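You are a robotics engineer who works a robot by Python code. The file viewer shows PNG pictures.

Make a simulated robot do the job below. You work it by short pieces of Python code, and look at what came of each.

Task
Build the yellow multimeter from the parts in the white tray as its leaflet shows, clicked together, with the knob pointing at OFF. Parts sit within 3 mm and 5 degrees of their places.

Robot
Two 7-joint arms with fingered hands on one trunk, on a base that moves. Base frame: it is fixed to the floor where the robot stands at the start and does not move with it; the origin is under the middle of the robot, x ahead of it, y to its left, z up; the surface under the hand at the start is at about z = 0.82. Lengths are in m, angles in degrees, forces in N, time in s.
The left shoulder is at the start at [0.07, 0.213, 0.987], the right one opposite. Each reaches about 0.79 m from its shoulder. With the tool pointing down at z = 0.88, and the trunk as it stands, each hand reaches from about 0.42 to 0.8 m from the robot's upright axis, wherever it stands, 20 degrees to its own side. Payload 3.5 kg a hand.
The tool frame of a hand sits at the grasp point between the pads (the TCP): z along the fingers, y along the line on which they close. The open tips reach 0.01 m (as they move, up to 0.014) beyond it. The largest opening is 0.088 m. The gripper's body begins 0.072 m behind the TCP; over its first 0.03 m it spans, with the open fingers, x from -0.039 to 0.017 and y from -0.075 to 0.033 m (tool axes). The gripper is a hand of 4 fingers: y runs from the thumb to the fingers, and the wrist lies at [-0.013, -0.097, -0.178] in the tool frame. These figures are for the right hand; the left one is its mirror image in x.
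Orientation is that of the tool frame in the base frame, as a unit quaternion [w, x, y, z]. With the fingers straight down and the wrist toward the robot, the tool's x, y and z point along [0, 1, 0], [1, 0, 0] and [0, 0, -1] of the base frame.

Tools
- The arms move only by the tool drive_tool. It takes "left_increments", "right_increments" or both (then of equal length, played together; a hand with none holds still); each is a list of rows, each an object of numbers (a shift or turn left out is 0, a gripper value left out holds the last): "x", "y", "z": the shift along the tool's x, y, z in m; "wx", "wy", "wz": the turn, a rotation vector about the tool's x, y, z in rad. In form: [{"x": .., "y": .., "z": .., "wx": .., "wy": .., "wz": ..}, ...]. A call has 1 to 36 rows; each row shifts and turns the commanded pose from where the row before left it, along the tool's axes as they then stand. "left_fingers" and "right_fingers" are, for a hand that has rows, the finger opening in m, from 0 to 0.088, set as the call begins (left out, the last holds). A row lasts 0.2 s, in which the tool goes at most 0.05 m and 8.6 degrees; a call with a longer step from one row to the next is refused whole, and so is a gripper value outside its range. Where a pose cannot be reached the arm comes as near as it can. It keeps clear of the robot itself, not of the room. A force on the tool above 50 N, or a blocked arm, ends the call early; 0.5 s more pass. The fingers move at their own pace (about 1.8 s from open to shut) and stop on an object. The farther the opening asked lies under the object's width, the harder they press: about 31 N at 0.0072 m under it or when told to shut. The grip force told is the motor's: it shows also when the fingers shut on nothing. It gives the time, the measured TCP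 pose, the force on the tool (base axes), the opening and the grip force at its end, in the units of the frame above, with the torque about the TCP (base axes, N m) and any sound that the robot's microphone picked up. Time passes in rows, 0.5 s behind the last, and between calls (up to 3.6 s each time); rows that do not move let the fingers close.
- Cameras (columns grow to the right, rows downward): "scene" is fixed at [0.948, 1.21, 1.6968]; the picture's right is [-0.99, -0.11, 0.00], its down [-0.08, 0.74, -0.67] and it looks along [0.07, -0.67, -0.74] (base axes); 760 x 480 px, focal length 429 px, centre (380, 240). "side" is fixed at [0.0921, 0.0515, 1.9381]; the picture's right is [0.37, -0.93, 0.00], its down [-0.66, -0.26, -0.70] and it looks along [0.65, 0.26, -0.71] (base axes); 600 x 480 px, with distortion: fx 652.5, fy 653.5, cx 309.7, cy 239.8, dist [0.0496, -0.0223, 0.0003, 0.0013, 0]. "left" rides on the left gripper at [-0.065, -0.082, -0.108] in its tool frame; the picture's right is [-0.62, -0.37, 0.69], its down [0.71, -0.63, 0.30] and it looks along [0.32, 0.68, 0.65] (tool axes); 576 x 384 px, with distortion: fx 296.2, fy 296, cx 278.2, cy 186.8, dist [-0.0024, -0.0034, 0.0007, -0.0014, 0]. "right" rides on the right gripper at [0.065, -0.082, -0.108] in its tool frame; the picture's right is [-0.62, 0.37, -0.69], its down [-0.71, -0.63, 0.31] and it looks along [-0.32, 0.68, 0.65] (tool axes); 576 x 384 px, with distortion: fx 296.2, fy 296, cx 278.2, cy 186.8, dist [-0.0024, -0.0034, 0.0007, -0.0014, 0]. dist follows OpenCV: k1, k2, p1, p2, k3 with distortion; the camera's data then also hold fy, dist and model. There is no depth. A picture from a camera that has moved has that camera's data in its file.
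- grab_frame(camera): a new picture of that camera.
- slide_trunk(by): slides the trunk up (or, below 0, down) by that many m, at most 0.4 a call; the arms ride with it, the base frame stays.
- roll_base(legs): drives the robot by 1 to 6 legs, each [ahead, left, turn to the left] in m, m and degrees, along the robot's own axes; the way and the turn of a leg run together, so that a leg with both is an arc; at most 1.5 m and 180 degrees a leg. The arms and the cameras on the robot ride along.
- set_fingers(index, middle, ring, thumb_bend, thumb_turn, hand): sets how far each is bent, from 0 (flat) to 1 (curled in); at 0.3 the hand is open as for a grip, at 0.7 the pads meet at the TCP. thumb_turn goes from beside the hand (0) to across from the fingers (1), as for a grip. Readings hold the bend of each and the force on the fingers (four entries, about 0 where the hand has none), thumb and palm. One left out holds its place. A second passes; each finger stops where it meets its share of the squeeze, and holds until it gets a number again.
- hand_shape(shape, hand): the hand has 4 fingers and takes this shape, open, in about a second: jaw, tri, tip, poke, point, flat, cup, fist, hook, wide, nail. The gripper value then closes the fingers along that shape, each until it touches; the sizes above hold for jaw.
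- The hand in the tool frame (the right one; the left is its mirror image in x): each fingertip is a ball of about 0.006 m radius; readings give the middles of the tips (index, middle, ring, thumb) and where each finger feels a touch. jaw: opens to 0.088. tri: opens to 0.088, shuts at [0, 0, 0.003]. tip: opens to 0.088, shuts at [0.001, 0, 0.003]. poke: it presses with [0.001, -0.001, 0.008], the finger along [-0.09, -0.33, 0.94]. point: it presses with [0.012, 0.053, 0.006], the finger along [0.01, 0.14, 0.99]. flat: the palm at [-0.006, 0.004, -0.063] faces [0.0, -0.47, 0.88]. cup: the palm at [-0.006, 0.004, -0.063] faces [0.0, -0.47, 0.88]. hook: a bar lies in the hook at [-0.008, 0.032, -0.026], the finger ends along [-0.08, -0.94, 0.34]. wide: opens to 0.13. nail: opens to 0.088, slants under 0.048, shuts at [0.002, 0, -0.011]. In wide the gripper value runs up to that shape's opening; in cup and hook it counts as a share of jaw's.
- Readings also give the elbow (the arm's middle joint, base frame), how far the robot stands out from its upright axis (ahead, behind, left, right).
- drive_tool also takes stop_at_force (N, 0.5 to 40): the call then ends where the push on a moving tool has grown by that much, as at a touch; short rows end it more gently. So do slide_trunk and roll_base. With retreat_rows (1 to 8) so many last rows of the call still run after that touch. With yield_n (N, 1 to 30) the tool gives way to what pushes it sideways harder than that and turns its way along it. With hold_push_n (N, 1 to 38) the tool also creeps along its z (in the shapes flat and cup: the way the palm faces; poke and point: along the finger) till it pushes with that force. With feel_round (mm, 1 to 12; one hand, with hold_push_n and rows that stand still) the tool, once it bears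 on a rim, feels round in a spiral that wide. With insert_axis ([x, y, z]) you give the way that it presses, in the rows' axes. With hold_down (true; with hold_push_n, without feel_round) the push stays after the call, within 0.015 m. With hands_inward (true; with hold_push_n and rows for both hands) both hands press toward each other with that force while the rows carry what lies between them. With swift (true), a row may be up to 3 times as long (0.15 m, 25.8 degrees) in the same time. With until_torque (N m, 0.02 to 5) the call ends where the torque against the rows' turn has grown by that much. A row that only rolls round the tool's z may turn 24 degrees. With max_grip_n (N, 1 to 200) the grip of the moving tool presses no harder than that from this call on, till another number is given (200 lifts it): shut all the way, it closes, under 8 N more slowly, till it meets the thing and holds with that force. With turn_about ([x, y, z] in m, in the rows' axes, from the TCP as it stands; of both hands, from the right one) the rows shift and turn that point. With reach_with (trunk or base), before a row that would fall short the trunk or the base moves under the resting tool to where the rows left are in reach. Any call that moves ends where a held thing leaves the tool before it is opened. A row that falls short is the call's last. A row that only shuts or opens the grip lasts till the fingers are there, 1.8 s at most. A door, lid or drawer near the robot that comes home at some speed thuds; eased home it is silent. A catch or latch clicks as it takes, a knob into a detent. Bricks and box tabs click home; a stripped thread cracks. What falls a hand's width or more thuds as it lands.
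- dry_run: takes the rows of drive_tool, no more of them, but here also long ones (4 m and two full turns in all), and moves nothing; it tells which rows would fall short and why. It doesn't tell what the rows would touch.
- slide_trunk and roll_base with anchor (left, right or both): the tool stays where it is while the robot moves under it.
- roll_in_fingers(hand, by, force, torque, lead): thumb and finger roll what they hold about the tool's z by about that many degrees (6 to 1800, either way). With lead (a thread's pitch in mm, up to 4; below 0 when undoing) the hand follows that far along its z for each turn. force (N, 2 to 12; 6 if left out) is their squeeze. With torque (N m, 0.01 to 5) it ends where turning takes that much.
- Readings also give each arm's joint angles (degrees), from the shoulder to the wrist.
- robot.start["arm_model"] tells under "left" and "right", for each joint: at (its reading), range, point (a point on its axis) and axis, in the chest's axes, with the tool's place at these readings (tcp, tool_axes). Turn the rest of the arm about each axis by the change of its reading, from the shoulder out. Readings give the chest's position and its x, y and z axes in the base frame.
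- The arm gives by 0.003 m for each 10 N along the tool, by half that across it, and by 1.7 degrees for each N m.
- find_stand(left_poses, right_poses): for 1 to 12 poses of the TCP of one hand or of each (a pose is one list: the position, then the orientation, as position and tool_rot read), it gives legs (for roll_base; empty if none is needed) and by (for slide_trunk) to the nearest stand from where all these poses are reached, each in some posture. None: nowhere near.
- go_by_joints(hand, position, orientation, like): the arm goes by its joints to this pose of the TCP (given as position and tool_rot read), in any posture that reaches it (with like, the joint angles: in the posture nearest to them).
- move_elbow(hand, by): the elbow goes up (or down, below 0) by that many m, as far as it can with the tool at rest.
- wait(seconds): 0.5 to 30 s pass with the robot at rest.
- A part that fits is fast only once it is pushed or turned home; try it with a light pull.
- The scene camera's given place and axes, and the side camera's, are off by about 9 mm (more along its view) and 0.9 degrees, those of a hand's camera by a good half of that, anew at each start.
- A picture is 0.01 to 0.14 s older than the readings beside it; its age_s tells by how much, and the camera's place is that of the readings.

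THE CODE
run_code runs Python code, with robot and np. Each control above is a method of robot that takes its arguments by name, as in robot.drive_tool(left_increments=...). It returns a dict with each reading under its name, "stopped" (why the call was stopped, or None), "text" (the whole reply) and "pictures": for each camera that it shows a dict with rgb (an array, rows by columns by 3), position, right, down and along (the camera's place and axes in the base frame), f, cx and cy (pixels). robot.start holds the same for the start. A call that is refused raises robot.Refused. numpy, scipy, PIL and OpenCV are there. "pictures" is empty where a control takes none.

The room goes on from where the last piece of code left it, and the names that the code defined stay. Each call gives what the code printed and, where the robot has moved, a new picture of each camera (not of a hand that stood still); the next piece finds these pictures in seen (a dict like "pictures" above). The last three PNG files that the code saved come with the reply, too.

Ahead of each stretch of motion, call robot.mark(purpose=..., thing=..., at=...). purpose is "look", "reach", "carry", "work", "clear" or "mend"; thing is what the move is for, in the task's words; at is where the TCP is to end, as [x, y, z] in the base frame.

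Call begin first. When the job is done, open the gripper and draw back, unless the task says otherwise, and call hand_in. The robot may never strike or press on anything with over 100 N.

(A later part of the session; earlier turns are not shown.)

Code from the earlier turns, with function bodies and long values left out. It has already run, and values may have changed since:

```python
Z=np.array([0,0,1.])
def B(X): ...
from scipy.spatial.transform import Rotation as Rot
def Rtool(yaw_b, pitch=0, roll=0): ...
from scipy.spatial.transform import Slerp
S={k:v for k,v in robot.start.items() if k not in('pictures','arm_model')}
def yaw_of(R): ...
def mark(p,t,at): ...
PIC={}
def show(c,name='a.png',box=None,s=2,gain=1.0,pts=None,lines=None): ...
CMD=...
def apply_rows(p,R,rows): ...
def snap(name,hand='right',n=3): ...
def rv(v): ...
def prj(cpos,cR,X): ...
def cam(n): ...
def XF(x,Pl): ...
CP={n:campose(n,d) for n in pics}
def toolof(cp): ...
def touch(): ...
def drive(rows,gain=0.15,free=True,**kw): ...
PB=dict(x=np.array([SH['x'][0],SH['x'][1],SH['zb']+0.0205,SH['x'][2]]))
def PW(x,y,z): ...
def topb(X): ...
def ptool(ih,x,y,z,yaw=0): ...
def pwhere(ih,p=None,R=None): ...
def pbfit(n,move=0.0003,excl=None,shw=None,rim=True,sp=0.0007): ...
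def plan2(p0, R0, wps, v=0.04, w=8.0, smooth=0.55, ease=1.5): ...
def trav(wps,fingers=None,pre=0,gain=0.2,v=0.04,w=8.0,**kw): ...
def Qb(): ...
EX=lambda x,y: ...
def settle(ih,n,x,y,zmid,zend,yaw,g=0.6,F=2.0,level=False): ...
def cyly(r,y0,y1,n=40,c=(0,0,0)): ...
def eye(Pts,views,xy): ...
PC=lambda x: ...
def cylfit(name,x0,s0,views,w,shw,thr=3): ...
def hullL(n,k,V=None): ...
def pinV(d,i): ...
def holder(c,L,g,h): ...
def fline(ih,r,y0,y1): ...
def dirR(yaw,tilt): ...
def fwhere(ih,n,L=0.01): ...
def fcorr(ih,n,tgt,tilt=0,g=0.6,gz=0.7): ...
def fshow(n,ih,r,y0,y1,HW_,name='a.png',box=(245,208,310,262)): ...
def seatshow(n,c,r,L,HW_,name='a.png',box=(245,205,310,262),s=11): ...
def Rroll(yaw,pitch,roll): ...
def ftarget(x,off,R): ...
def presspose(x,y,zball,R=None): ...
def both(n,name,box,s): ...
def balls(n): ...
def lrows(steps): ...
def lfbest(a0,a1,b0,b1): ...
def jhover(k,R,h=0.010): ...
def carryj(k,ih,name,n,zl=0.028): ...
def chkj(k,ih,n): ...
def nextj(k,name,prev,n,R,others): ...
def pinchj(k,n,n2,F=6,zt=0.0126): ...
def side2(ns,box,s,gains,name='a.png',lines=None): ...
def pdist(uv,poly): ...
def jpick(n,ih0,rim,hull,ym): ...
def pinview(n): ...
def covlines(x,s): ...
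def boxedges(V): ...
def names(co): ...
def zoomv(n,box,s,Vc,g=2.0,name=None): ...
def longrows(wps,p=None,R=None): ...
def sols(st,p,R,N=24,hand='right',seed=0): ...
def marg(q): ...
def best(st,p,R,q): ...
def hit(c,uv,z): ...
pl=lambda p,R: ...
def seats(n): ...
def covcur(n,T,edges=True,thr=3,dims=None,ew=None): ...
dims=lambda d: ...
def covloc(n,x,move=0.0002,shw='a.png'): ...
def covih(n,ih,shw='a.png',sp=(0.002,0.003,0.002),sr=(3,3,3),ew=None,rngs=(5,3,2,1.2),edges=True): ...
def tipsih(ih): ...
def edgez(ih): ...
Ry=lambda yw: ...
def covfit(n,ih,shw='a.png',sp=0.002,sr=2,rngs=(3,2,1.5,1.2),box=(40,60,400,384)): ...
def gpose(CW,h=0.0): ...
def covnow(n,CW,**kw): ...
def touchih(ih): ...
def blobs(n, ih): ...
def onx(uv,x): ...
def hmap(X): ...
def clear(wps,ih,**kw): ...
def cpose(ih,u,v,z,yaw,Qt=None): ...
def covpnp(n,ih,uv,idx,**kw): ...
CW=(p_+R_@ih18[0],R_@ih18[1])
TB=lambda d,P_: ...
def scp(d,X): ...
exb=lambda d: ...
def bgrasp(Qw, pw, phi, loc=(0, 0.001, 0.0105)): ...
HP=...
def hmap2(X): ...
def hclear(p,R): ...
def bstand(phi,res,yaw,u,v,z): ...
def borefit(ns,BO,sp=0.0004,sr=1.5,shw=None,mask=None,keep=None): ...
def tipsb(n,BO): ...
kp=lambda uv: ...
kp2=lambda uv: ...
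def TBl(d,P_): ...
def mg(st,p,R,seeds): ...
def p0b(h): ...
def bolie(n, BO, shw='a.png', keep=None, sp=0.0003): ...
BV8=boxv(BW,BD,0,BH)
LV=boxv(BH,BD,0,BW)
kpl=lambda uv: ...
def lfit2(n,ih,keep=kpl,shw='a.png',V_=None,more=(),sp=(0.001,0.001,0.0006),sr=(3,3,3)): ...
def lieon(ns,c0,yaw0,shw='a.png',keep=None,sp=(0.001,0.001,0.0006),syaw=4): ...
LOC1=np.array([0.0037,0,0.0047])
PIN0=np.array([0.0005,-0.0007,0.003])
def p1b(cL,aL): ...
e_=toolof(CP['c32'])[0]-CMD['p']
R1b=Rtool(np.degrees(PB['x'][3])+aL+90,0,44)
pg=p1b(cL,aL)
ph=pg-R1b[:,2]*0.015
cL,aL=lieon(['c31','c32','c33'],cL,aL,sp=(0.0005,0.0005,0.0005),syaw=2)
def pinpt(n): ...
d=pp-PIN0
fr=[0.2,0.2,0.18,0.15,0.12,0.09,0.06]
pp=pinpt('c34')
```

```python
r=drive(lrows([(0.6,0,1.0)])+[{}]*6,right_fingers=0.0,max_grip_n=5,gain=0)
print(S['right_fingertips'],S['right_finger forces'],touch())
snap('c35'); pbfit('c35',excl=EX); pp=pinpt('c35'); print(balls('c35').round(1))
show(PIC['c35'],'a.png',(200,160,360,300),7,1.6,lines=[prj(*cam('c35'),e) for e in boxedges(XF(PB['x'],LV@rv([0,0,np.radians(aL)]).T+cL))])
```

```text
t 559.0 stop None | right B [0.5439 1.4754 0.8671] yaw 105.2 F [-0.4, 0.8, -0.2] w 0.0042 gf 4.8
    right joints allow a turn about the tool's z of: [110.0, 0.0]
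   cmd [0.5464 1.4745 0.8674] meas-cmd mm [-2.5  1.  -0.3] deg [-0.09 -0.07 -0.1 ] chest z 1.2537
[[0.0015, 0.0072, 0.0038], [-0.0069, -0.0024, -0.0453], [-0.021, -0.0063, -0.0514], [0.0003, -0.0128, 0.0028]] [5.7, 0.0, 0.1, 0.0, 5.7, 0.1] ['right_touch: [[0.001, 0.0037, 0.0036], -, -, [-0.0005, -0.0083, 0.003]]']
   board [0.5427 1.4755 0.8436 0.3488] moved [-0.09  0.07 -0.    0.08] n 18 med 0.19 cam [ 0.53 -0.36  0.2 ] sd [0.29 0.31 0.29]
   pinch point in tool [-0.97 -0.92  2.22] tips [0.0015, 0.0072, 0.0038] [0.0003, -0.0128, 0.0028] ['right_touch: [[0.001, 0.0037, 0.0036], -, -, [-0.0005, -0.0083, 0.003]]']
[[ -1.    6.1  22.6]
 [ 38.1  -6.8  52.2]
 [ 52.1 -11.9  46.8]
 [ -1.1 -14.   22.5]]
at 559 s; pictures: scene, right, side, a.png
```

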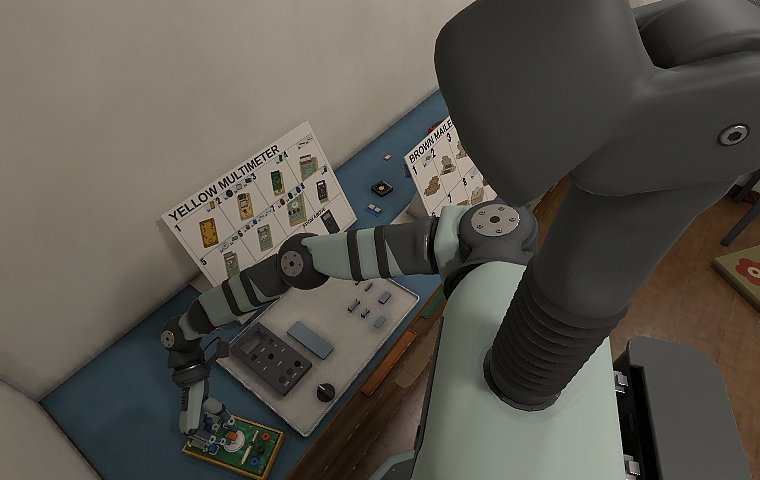

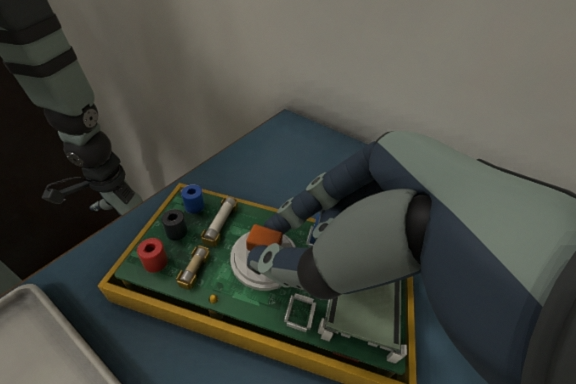

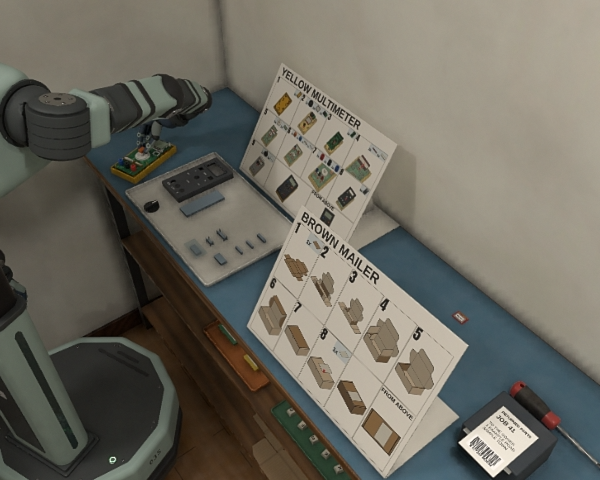

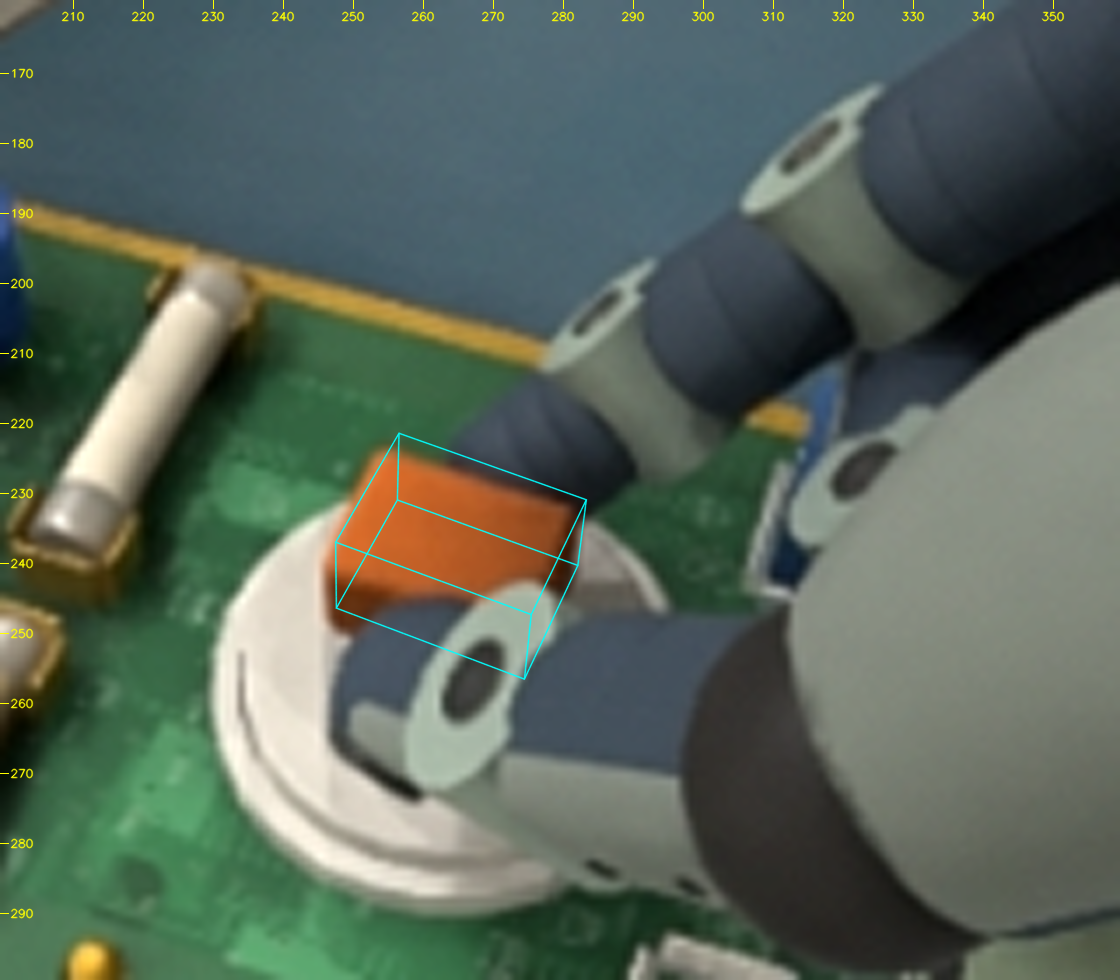

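```python
cL2,aL2=lieon(['c35'],cL+[0,-0.002,0],aL+2,keep=None,sp=(0.001,0.001,0.0002))
p,R=toolof(CP['c35']); Q=Qb()@rv([0,0,np.radians(aL2)])
IHL=(R.T@(PW(*cL2)-p),R.T@Q); print((IHL[0]*1e3).round(2),IHL[1].round(3))
for t in S['right_fingertips'][::3]: print((IHL[1].T@(np.array(t)-IHL[0])*1e3).round(1))
```

```text
  fit c35 n 16 med|e| 0.07 rms 0.08
   lies at [-3.13 -3.19 17.33] [-0.2] sd [0.08 0.22 0.2 ]
[-1.18 -2.21  8.5 ] [[-0.719  0.058  0.693]
 [ 0.079  0.997 -0.001]
 [-0.691  0.054 -0.721]]
[2.1 9.3 5.2]
[  2.  -10.8   5.1]
at 559 s; pictures: a.png
```

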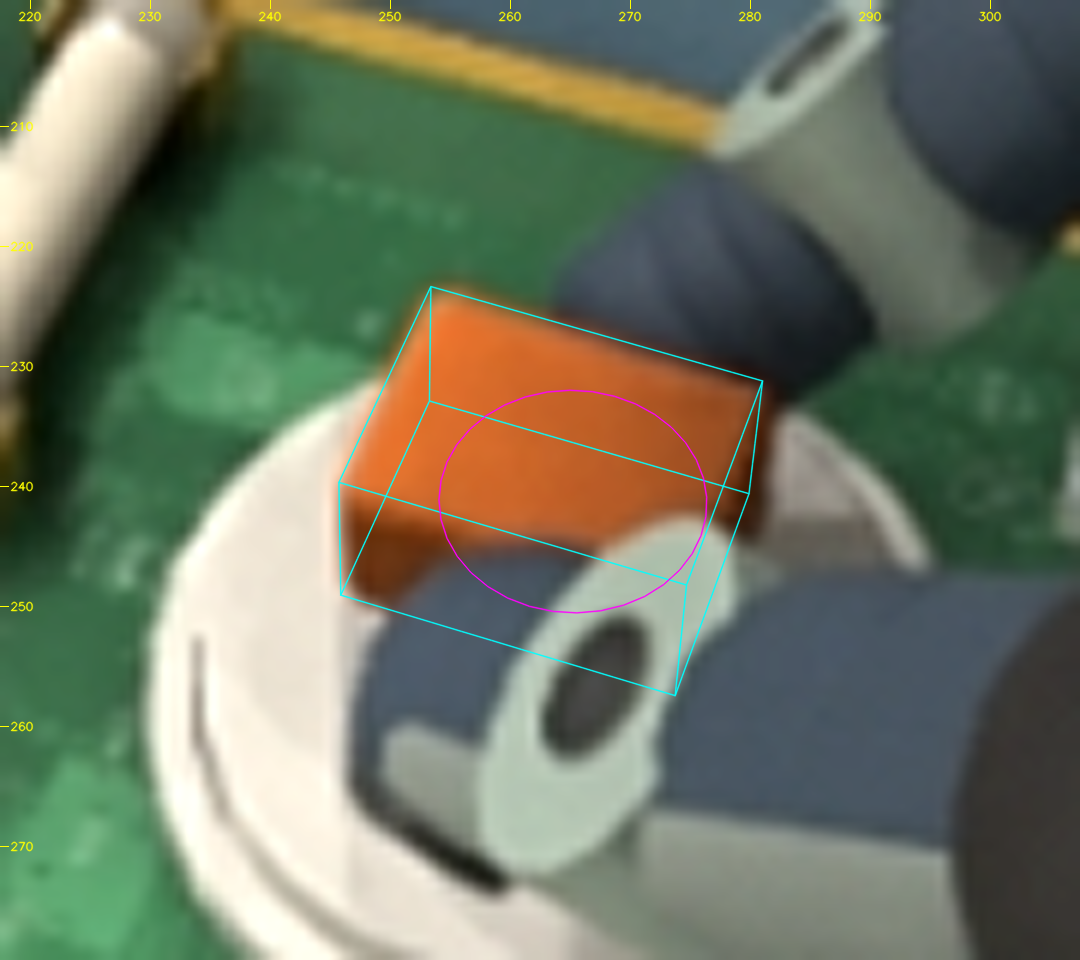

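```python
Mup=np.array([[0,0,-1],[0,1,0],[1,0,0]],float).T
IHU=(IHL[0]+IHL[1]@np.array([-0.0076,0,0.00415]),IHL[1]@Mup)
ps,Rs2=ptool(IHU,0.0244,-0.0242,0.0)
print(topb(ps)*1e3, (Qb().T@Rs2).round(3)); print((Qb().T@Rtool(110,0,-46)).round(3))
print('angle to Rs1',np.degrees(Rot.from_matrix(Qb().T@Rs2@Rtool(110,0,-46).T@Qb()).as_rotvec()))
print(HP)
print(hclear(ps,Rs2), hclear(ps,Rtool(110,0,-46)))
```

```text
[ 21.6044 -22.3915  12.7993] [[-0.693  0.001  0.721]
 [ 0.058  0.997  0.054]
 [-0.719  0.079 -0.691]]
[[-0.695 -0.     0.719]
 [-0.     1.     0.   ]
 [-0.719  0.    -0.695]]
angle to Rs1 [ 4.5317 -0.1196 -0.0824]
[[-0.012   0.027  -0.021   0.0075]
 [-0.026   0.027  -0.028   0.0075]
 [-0.032   0.03   -0.06    0.007 ]
 [-0.032   0.02   -0.09    0.007 ]
 [-0.032  -0.04   -0.09    0.007 ]
 [-0.023  -0.005  -0.05    0.006 ]
 [ 0.003   0.02   -0.008   0.0065]
 [ 0.005   0.032  -0.022   0.007 ]
 [ 0.     -0.018  -0.012   0.0075]
 [ 0.008  -0.03   -0.045   0.012 ]
 [ 0.065  -0.082  -0.108   0.022 ]
 [ 0.035  -0.075  -0.11    0.01  ]
 [-0.013  -0.097  -0.178   0.055 ]]
[ 25.  42.  56.  87. 109.  57.   5.   5.  12.  45.  31.  67.  94.] [ 23.  40.  56.  85. 113.  58.   4.   3.  14.  48.  38.  73. 102.]
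at 559 s; pictures: none, as the robot has not moved
```

```python
p0=CMD['p'].copy(); R0=CMD['R'].copy()
ph,Rh=ptool(IHU,0.0244,-0.0242,0.011)
Rm=Slerp([0,1],Rot.from_matrix([R0,Rh]))([0.5]).as_matrix()[0]
wps=[(p0+Z*0.012,R0,0.005),((p0+ph)/2+Z*0.028,Rm,0.012),(ph+Z*0.010,Rh,0.012),(ph,Rh,0.005)]
rows,Pn,Rn=plan2(p0,R0,wps,w=6.5)
print(len(rows)); 
for p_,R_ in zip(Pn,Rn): 
    bb=topb(p_+R_@IHU[0])*1e3
    print(hclear(p_,R_).min(),bb.round(1))
print(robot.dry_run(right_increments=rows)['text'])
```

```text
20
7.0 [-9.6 -4.  21. ]
8.0 [-9.6 -4.  22.7]
13.0 [-9.6 -4.  27.5]
18.0 [-9.4 -4.2 31.8]
23.0 [-8.1 -5.3 33.7]
28.0 [-6.3 -6.7 34.7]
33.0 [-4.4 -8.1 35.6]
37.0 [-2.3 -9.5 36.7]
44.0 [ -0.  -10.9  37.8]
46.0 [  2.3 -12.4  39.1]
47.0 [  4.8 -13.8  39.8]
46.0 [  7.3 -15.2  38.1]
43.0 [ 10.  -16.7  35. ]
40.0 [ 12.6 -18.1  32. ]
37.0 [ 15.4 -19.5  29.2]
34.0 [ 18.1 -20.9  26.5]
31.0 [ 20.9 -22.4  24. ]
27.0 [ 23.3 -23.6  21.4]
23.0 [ 24.3 -24.2  17.4]
18.0 [ 24.4 -24.2  12.6]
16.0 [ 24.4 -24.2  11. ]
every row is in reach
right fingertips at the last pose, as now bent (base frame): [[1.243, 0.968, 0.864], [1.211, 0.961, 0.903], [1.216, 0.956, 0.917], [1.239, 0.949, 0.864]]
at 559 s; pictures: scene, side
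```

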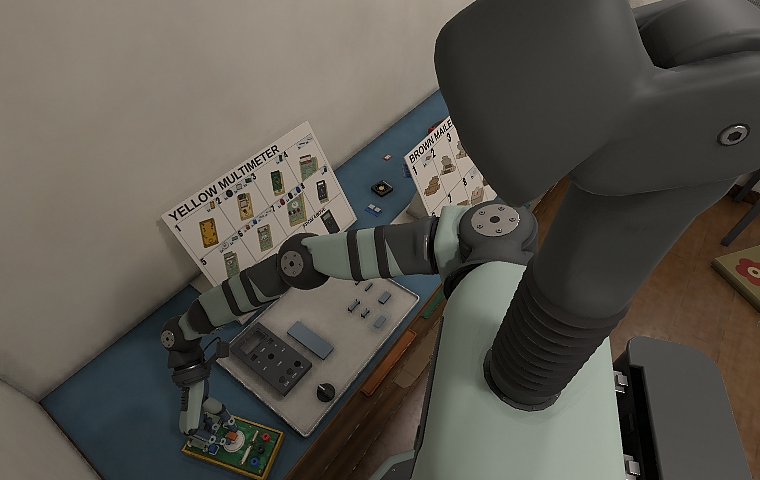

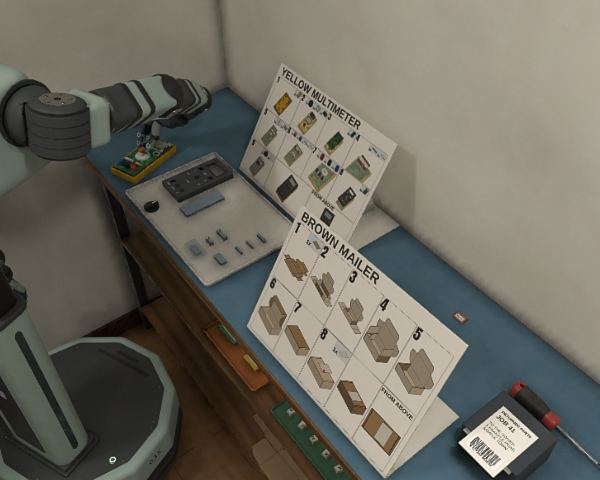

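```python
mark('mend','orange button',ph)
r=drive(rows,gain=0.2)
print(S['right_fingertips'],S['right_finger forces'],touch())
snap('c36'); pbfit('c36',excl=EX)
sock=np.array([[0.0244+a*0.0046,-0.0242+b*0.0059,0.0038] for a,b in ((-1,-1),(1,-1),(1,1),(-1,1),(-1,-1))])
IHU2=lfit2('c36',IHU,V_=BV8,more=[sock]); pwhere(IHU2,*toolof(CP['c36'])); print(balls('c36').round(1))
```

```text
t 563.8 stop None | right B [0.5699 1.4608 0.8669] yaw 107.7 F [-0.1, -0.3, -0.2] w 0.0018 gf 5.2
    right joints allow a turn about the tool's z of: [110.0, -80.0]
   cmd [0.5707 1.4618 0.8674] meas-cmd mm [-0.8 -1.  -0.5] deg [-0.05 -0.04 -0.37] chest z 1.2537
[[0.0008, 0.0078, 0.006], [-0.007, -0.0024, -0.0471], [-0.021, -0.0032, -0.0542], [0.0007, -0.012, 0.0027]] [5.2, 0.1, 0.0, 0.0, 5.2, 0.0] ['right_touch: [[0.0008, 0.0047, 0.0048], -, -, [0.0006, -0.0071, 0.0027]]']
   board [0.5427 1.4754 0.8436 0.3425] moved [-0.06 -0.1  -0.   -0.36] n 17 med 0.24 cam [0.41 0.58 1.03] sd [0.29 0.3  0.1 ]
  fit c36 n 31 med|e| 0.11 rms 0.20
   in hand [ 7.55 -2.52 10.53] [-3.23 -1.06  1.92] sd [0.28 0.41 0.51] [2.11 1.49 1.72]
   part on board mm [ 23.7  -24.12  10.94] rpy [ 3.54 -1.04  1.04]
[[ 25.1 -14.5  19.7]
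 [ -7.6 -28.   61.3]
 [ -3.  -29.9  76.2]
 [ 22.8 -34.4  20.5]]
at 564 s; pictures: scene, right, side, a.png
```

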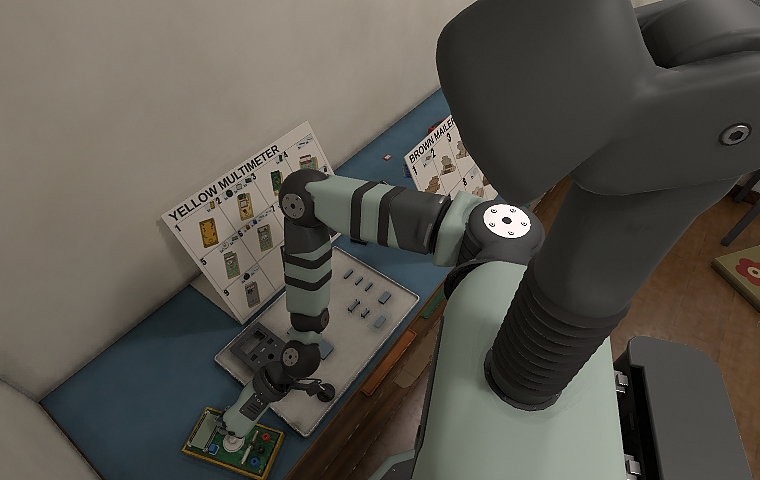

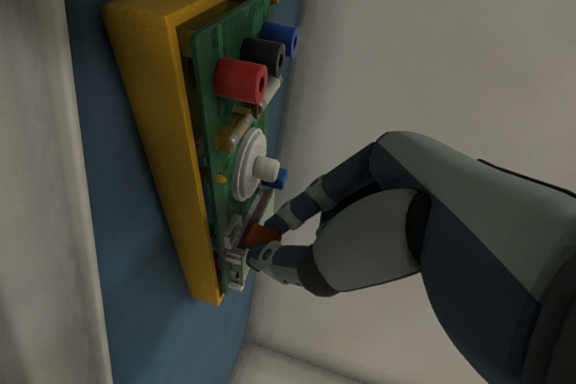

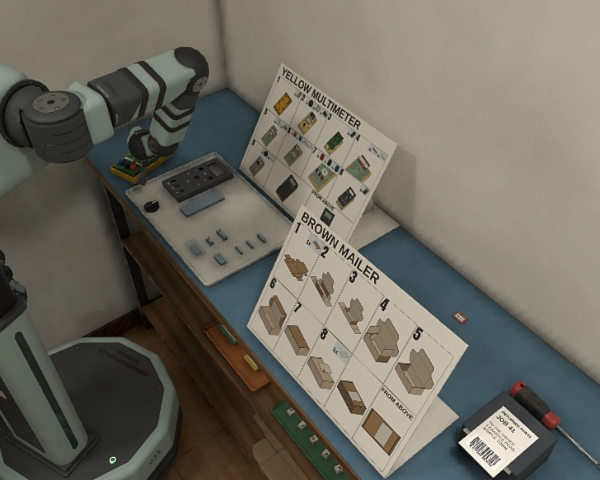

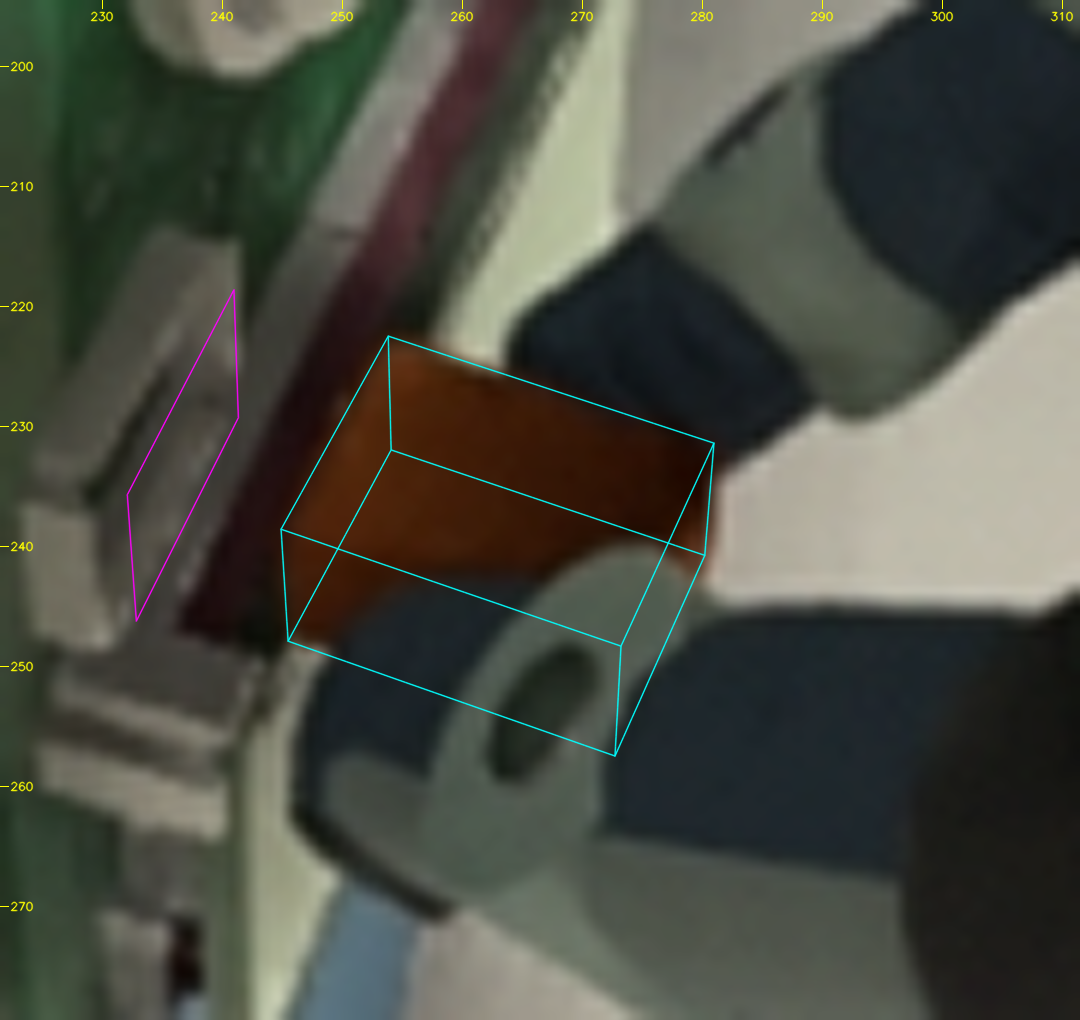

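```python
def bx(cx,cy,hx,hy,z0,z1): return np.array([[cx+a*hx,cy+b*hy,z] for z in (z0,z1) for a,b in ((-1,-1),(1,-1),(1,1),(-1,1))])
FO=bx(0.0244,-0.0242,0.0057,0.0071,0,0.003); FI=bx(0.0244,-0.0242,0.0045,0.0059,0.003,0.003)
def fr(n,box,s,nm): show(PIC[n],nm,box,s,1.9,lines=[prj(*cam(n),e) for e in boxedges(XF(PB['x'],FO))]+[(prj(*cam(n),e),(255,0,255)) for e in boxedges(XF(PB['x'],FI))[:1]])
fr('c36',(210,200,270,265),14,'a.png'); 
c=prj(*cam('c35'),PW(0.0244,-0.0242,0.002)[None])[0]; fr('c35',(c[0]-30,c[1]-30,c[0]+30,c[1]+30),14,'b.png')
print(PB['x'])
```

```text
[0.5427 1.4754 0.8436 0.3425]
at 564 s; pictures: a.png, b.png
```

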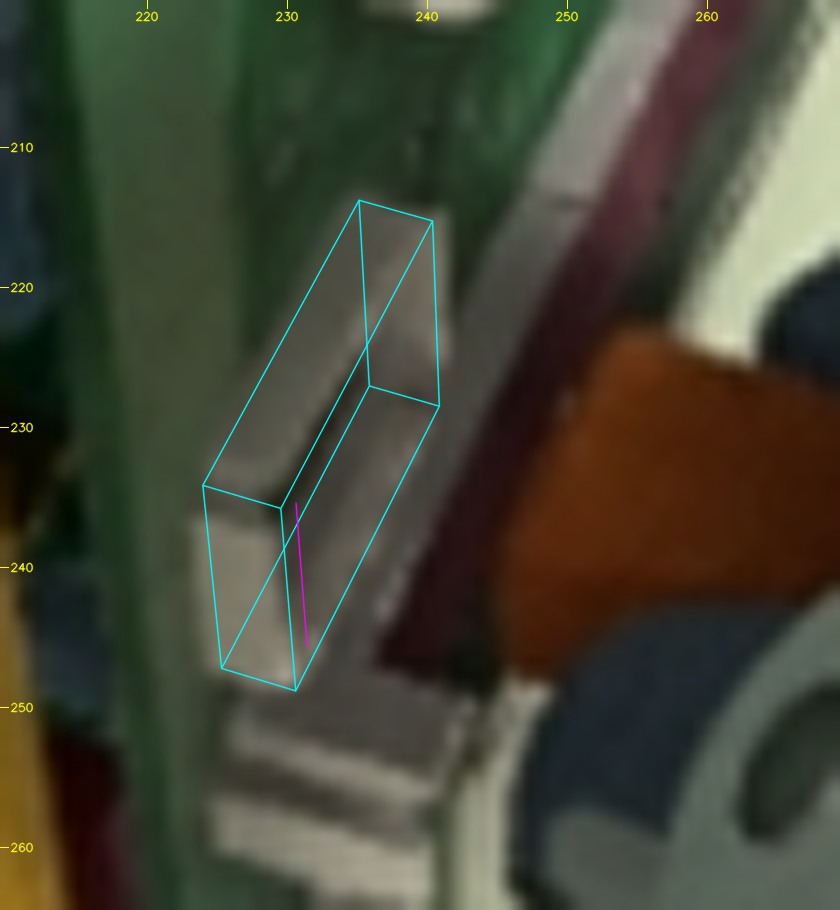

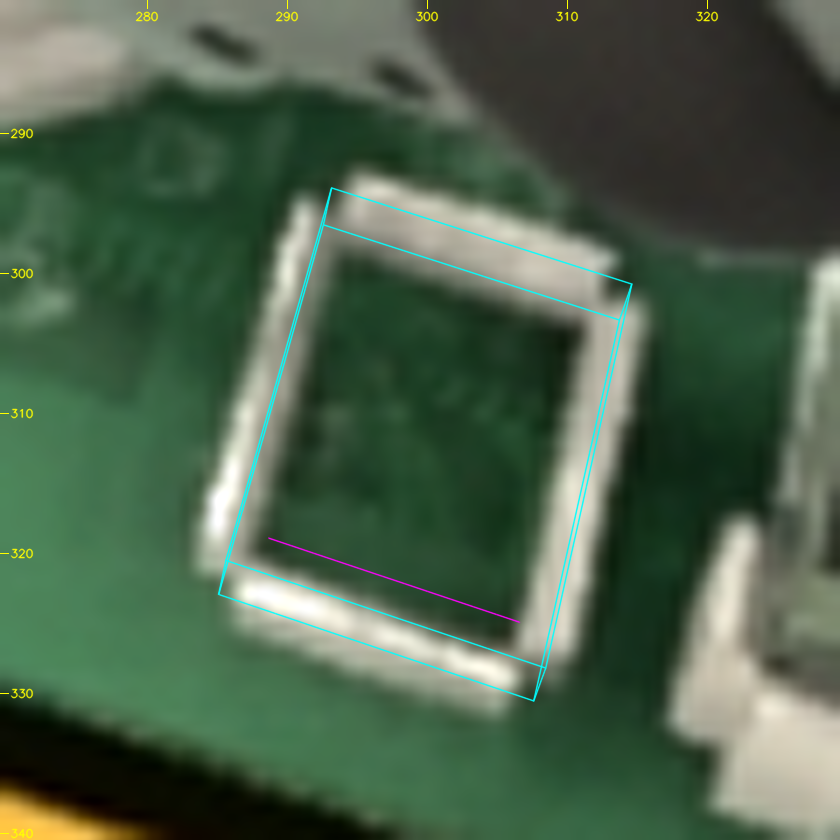

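```python
IHU3=(IHU2[0],Slerp([0,1],Rot.from_matrix([IHU[1],IHU2[1]]))([0.7]).as_matrix()[0])
mark('mend','orange button',ptool(IHU3,0.0244,-0.0242,0)[0])
r=settle(IHU3,'c36',0.0244,-0.0242,0.005,-0.0012,0,g=0.7,F=3.0,level=True)
print(S['right_fingertips'],S['right_finger forces'],touch())
snap('c37'); pbfit('c37',excl=EX,move=0.0001)
IHU4=lfit2('c37',IHU3,V_=BV8,more=[FO[[4,5,6,7,4]]]); pwhere(IHU4,*toolof(CP['c37'])); print(balls('c37').round(1))
```

```text
seen-cmd [-0.1 -0.4  0.1]
t 566.4 stop stopped in row 10 (right hand): the force on the tool changed by as much as was asked; the commanded pose now lies on the row's line, as far along as the tool got | right B [0.571  1.4624 0.8583] yaw 108.1 F [-0.1, 0.4, 0.4] w 0.0035 gf 5.1
    right joints allow a turn about the tool's z of: [110.0, -80.0] | stopped in row 10 (right hand): the force on the tool changed by as much as was asked; the commanded pose now lies on the row's line, as far along as the tool got
   cmd [0.5711 1.4623 0.8583] meas-cmd mm [-0.1  0.2  0. ] deg [0.17 0.1  0.01] chest z 1.2537
[[0.0011, 0.0067, 0.0043], [-0.007, -0.0024, -0.0471], [-0.021, -0.0032, -0.0542], [0.0001, -0.0128, 0.0023]] [5.6, 0.2, 0.1, 0.1, 5.8, 0.1] ['right_touch: [[0.0012, 0.0037, 0.0039], -, -, [0.0001, -0.0079, 0.003]]']
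   board [0.5427 1.4753 0.8436 0.3413] moved [ 0.01 -0.01 -0.   -0.07] n 18 med 0.26 cam [-0.36  0.48  0.53] sd [0.13 0.15 0.08]
  fit c37 n 26 med|e| 0.10 rms 0.15
   in hand [ 6.79 -2.97 10.48] [-0.4   0.98 -0.48] sd [0.3  0.42 0.52] [2.34 1.8  1.85]
   part on board mm [ 24.41 -23.71   2.33] rpy [0.31 1.02 0.98]
[[ 24.1 -14.4  11.1]
 [ -6.8 -24.9  52.6]
 [ -2.  -26.4  67.5]
 [ 23.2 -33.9  12.4]]
at 567 s; pictures: scene, right, side, a.png
```

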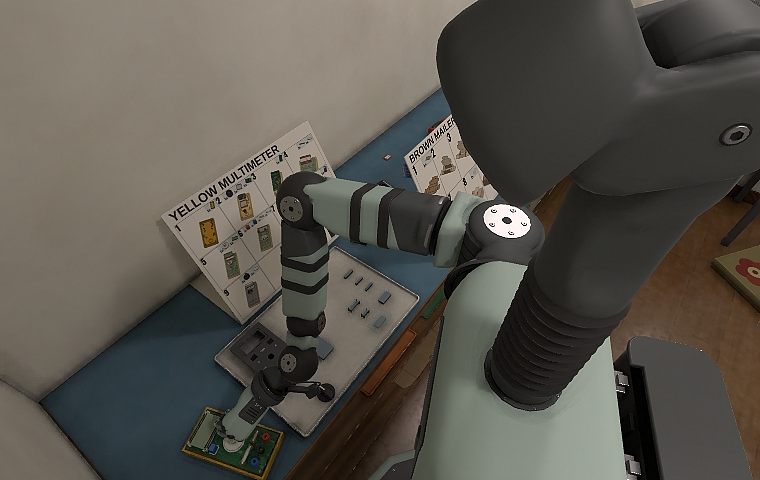

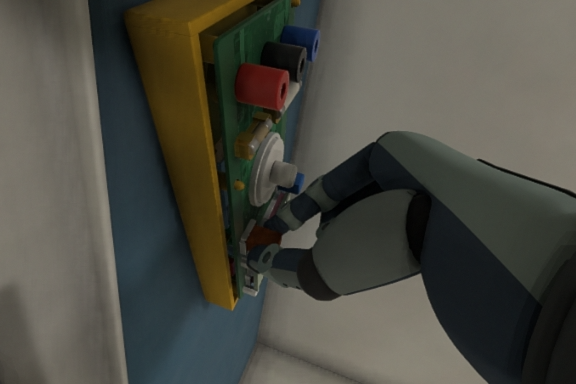

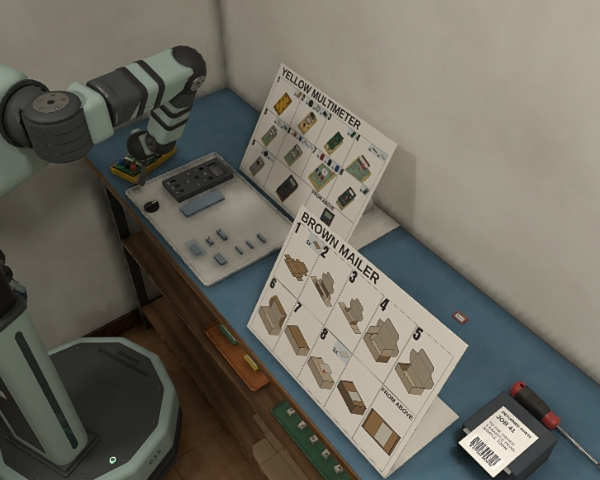

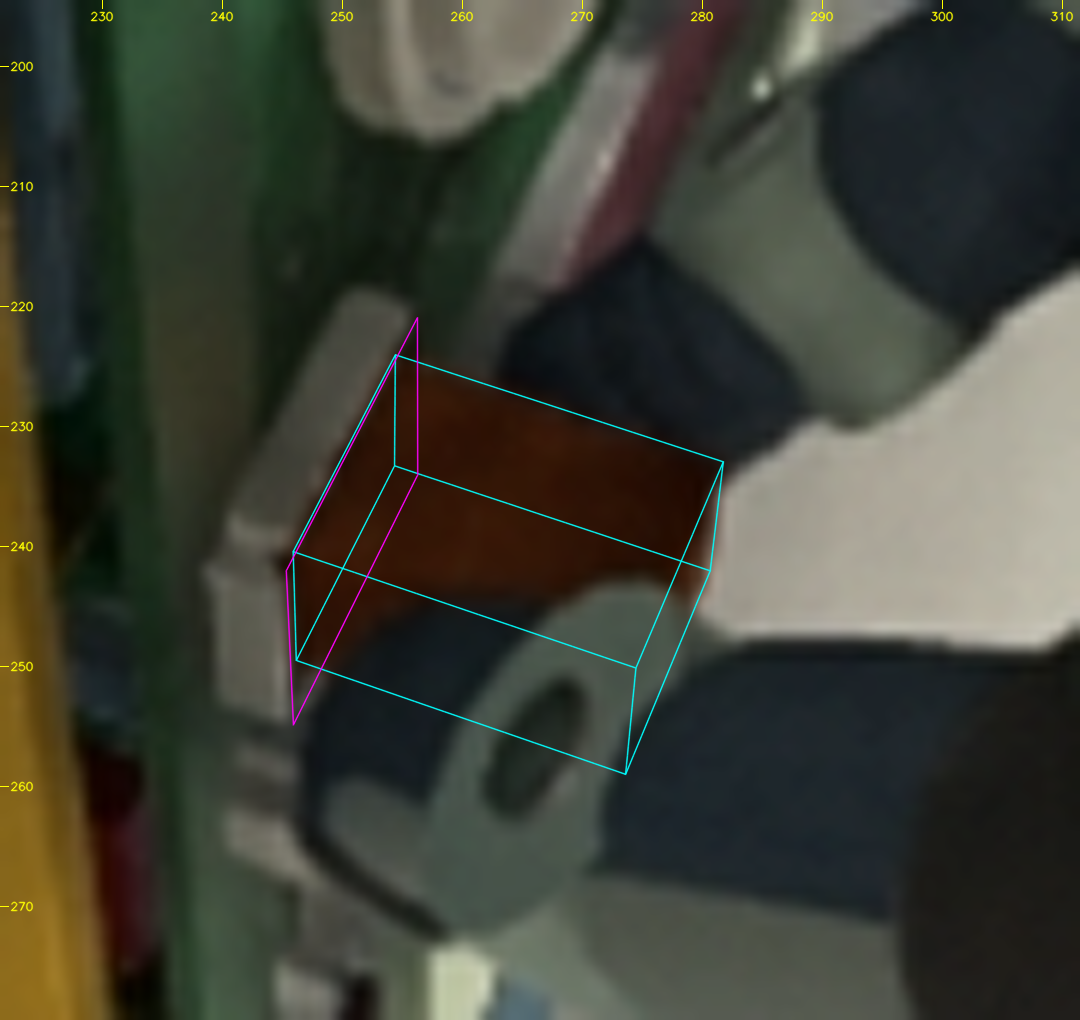

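```python
r=drive(lrows([(0,-0.15,-0.7)]*2+[(0,0,-0.6)]*4),free=False,stop_at_force=5)
print(S['right_fingertips'],S['right_finger forces'],touch())
snap('c38'); pbfit('c38',excl=EX,move=0.0001)
print(pwhere(IHU4,*toolof(CP['c38']))); print(balls('c38').round(1))
show(PIC['c38'],'a.png',(222,195,312,280),12,2.0,lines=[prj(*cam('c38'),e) for e in boxedges(XF(PB['x'],BV8+[0.0244,-0.0242,0]))])
```

```text
t 568.0 stop None | right B [0.5703 1.4621 0.8545] yaw 108.1 F [-2.5, -0.8, 4.4] w 0.0038 gf 5.1
    right joints allow a turn about the tool's z of: [110.0, -80.0] | heard: snap
   cmd [0.5712 1.462  0.8545] meas-cmd mm [-0.9  0.1  0. ] deg [0.17 0.1  0.01] chest z 1.2532
[[0.0011, 0.0067, 0.0043], [-0.007, -0.0024, -0.0471], [-0.021, -0.0032, -0.0542], [0.0, -0.0126, 0.0034]] [5.5, 0.0, 0.1, 0.0, 7.0, 0.0] ['right_touch: [[0.0011, 0.0031, 0.0032], -, -, [-0.0008, -0.0089, 0.0028]]']
   board [0.5427 1.4753 0.8436 0.3414] moved [ 0.   -0.01 -0.    0.  ] n 16 med 0.30 cam [0.03 0.68 1.04] sd [0.15 0.18 0.11]
   part on board mm [ 24.72 -23.6    0.24] rpy [0.29 0.92 0.85]
(array([ 0.0247, -0.0236,  0.0002]), array([0.2879, 0.9153, 0.8517]))
[[ 24.4 -14.3   9. ]
 [ -6.6 -24.8  50.5]
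 [ -1.8 -26.2  65.4]
 [ 24.4 -33.6   9.6]]
at 568 s; pictures: scene, side, a.png
```

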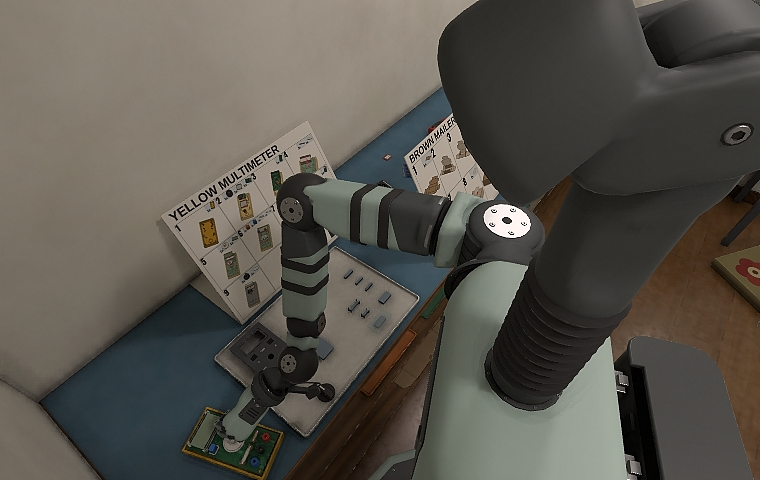

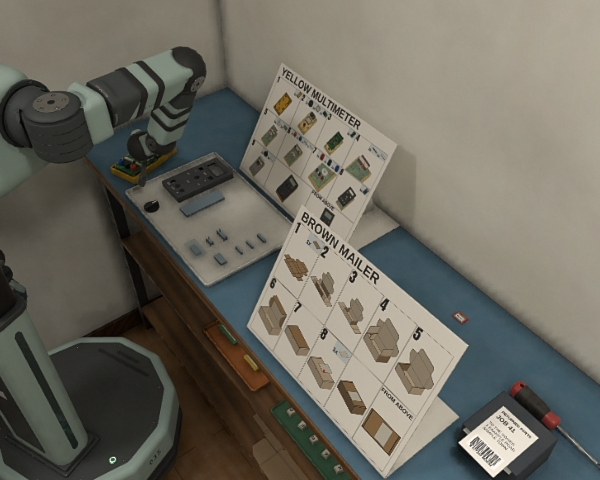

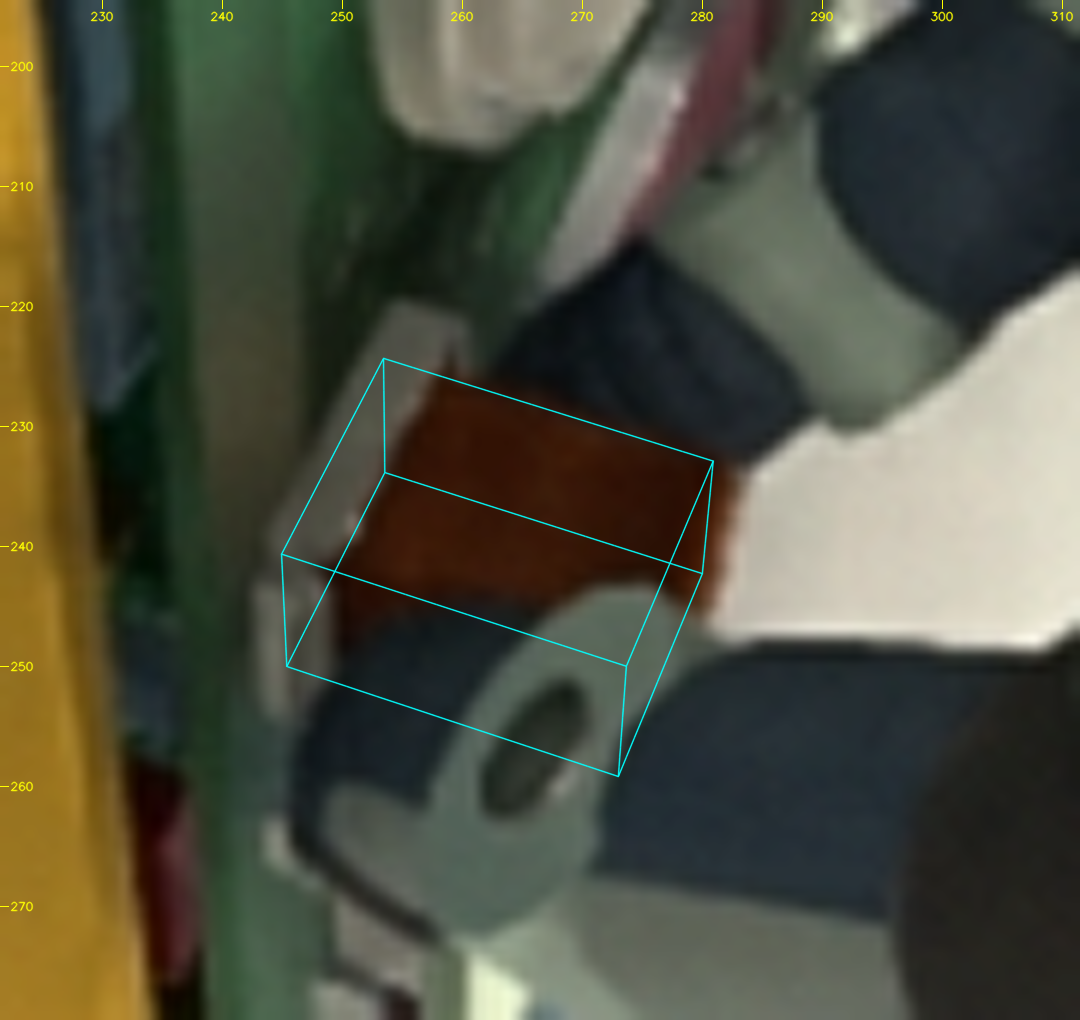

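```python
p0=CMD['p'].copy(); R0=CMD['R'].copy()
pg,Rg=gpose((CW[0]-Z*0.002,CW[1]),0.0); print(B(pg),yaw_of(Rg))
p1=p0+Z*0.055+(pg-p0)*[0.15,0.15,0]; R1=Rtool(103,0,-15)
mark('clear','orange button',p1)
rows=lrows([(0,0,0.5),(0,0,0.3),(0,0,0.2)]); pa,Ra=apply_rows(p0,R0,rows)
rows+=plan2(pa,Ra,[(pa+Z*0.018,R0,0.008),(p1,R1,0.02)],w=8)[0]
print(robot.dry_run(right_increments=rows)['text'][:60])
r=drive(rows,right_fingers=0.016,gain=0.3)
snap('c39',n=5); pbfit('c39',excl=EX,move=0.0004)
c=prj(*cam('c39'),PW(0,0,0)[None])[0]
show(PIC['c39'],'a.png',(c[0]-110,c[1]-110,c[0]+110,c[1]+110),5,1.8,lines=[prj(*cam('c39'),e) for s in (-1,1) for e in boxedges(XF(PB['x'],BV8+[0.0244,s*0.0242,0]))]+seats('c39'))
```

```text
[0.6117 1.315  0.8348] 89.82959941350832
every row is in reach
right fingertips at the last pose, as 
t 571.4 stop None | right B [0.5768 1.4406 0.9098] yaw 102.8 F [-0.1, -1.5, 0.1] w 0.0161 gf 0.1
    right joints allow a turn about the tool's z of: [60.0, -100.0]
   cmd [0.5773 1.4399 0.9095] meas-cmd mm [-0.5  0.6  0.3] deg [ 0.15 -0.2  -0.19] chest z 1.2541
   board [0.5425 1.4753 0.8436 0.3492] moved [-0.17 -0.04 -0.    0.45] n 50 med 0.17 cam [0.58 0.18 0.56] sd [0.36 0.36 0.15]
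at 571 s; pictures: scene, right, side, a.png
```

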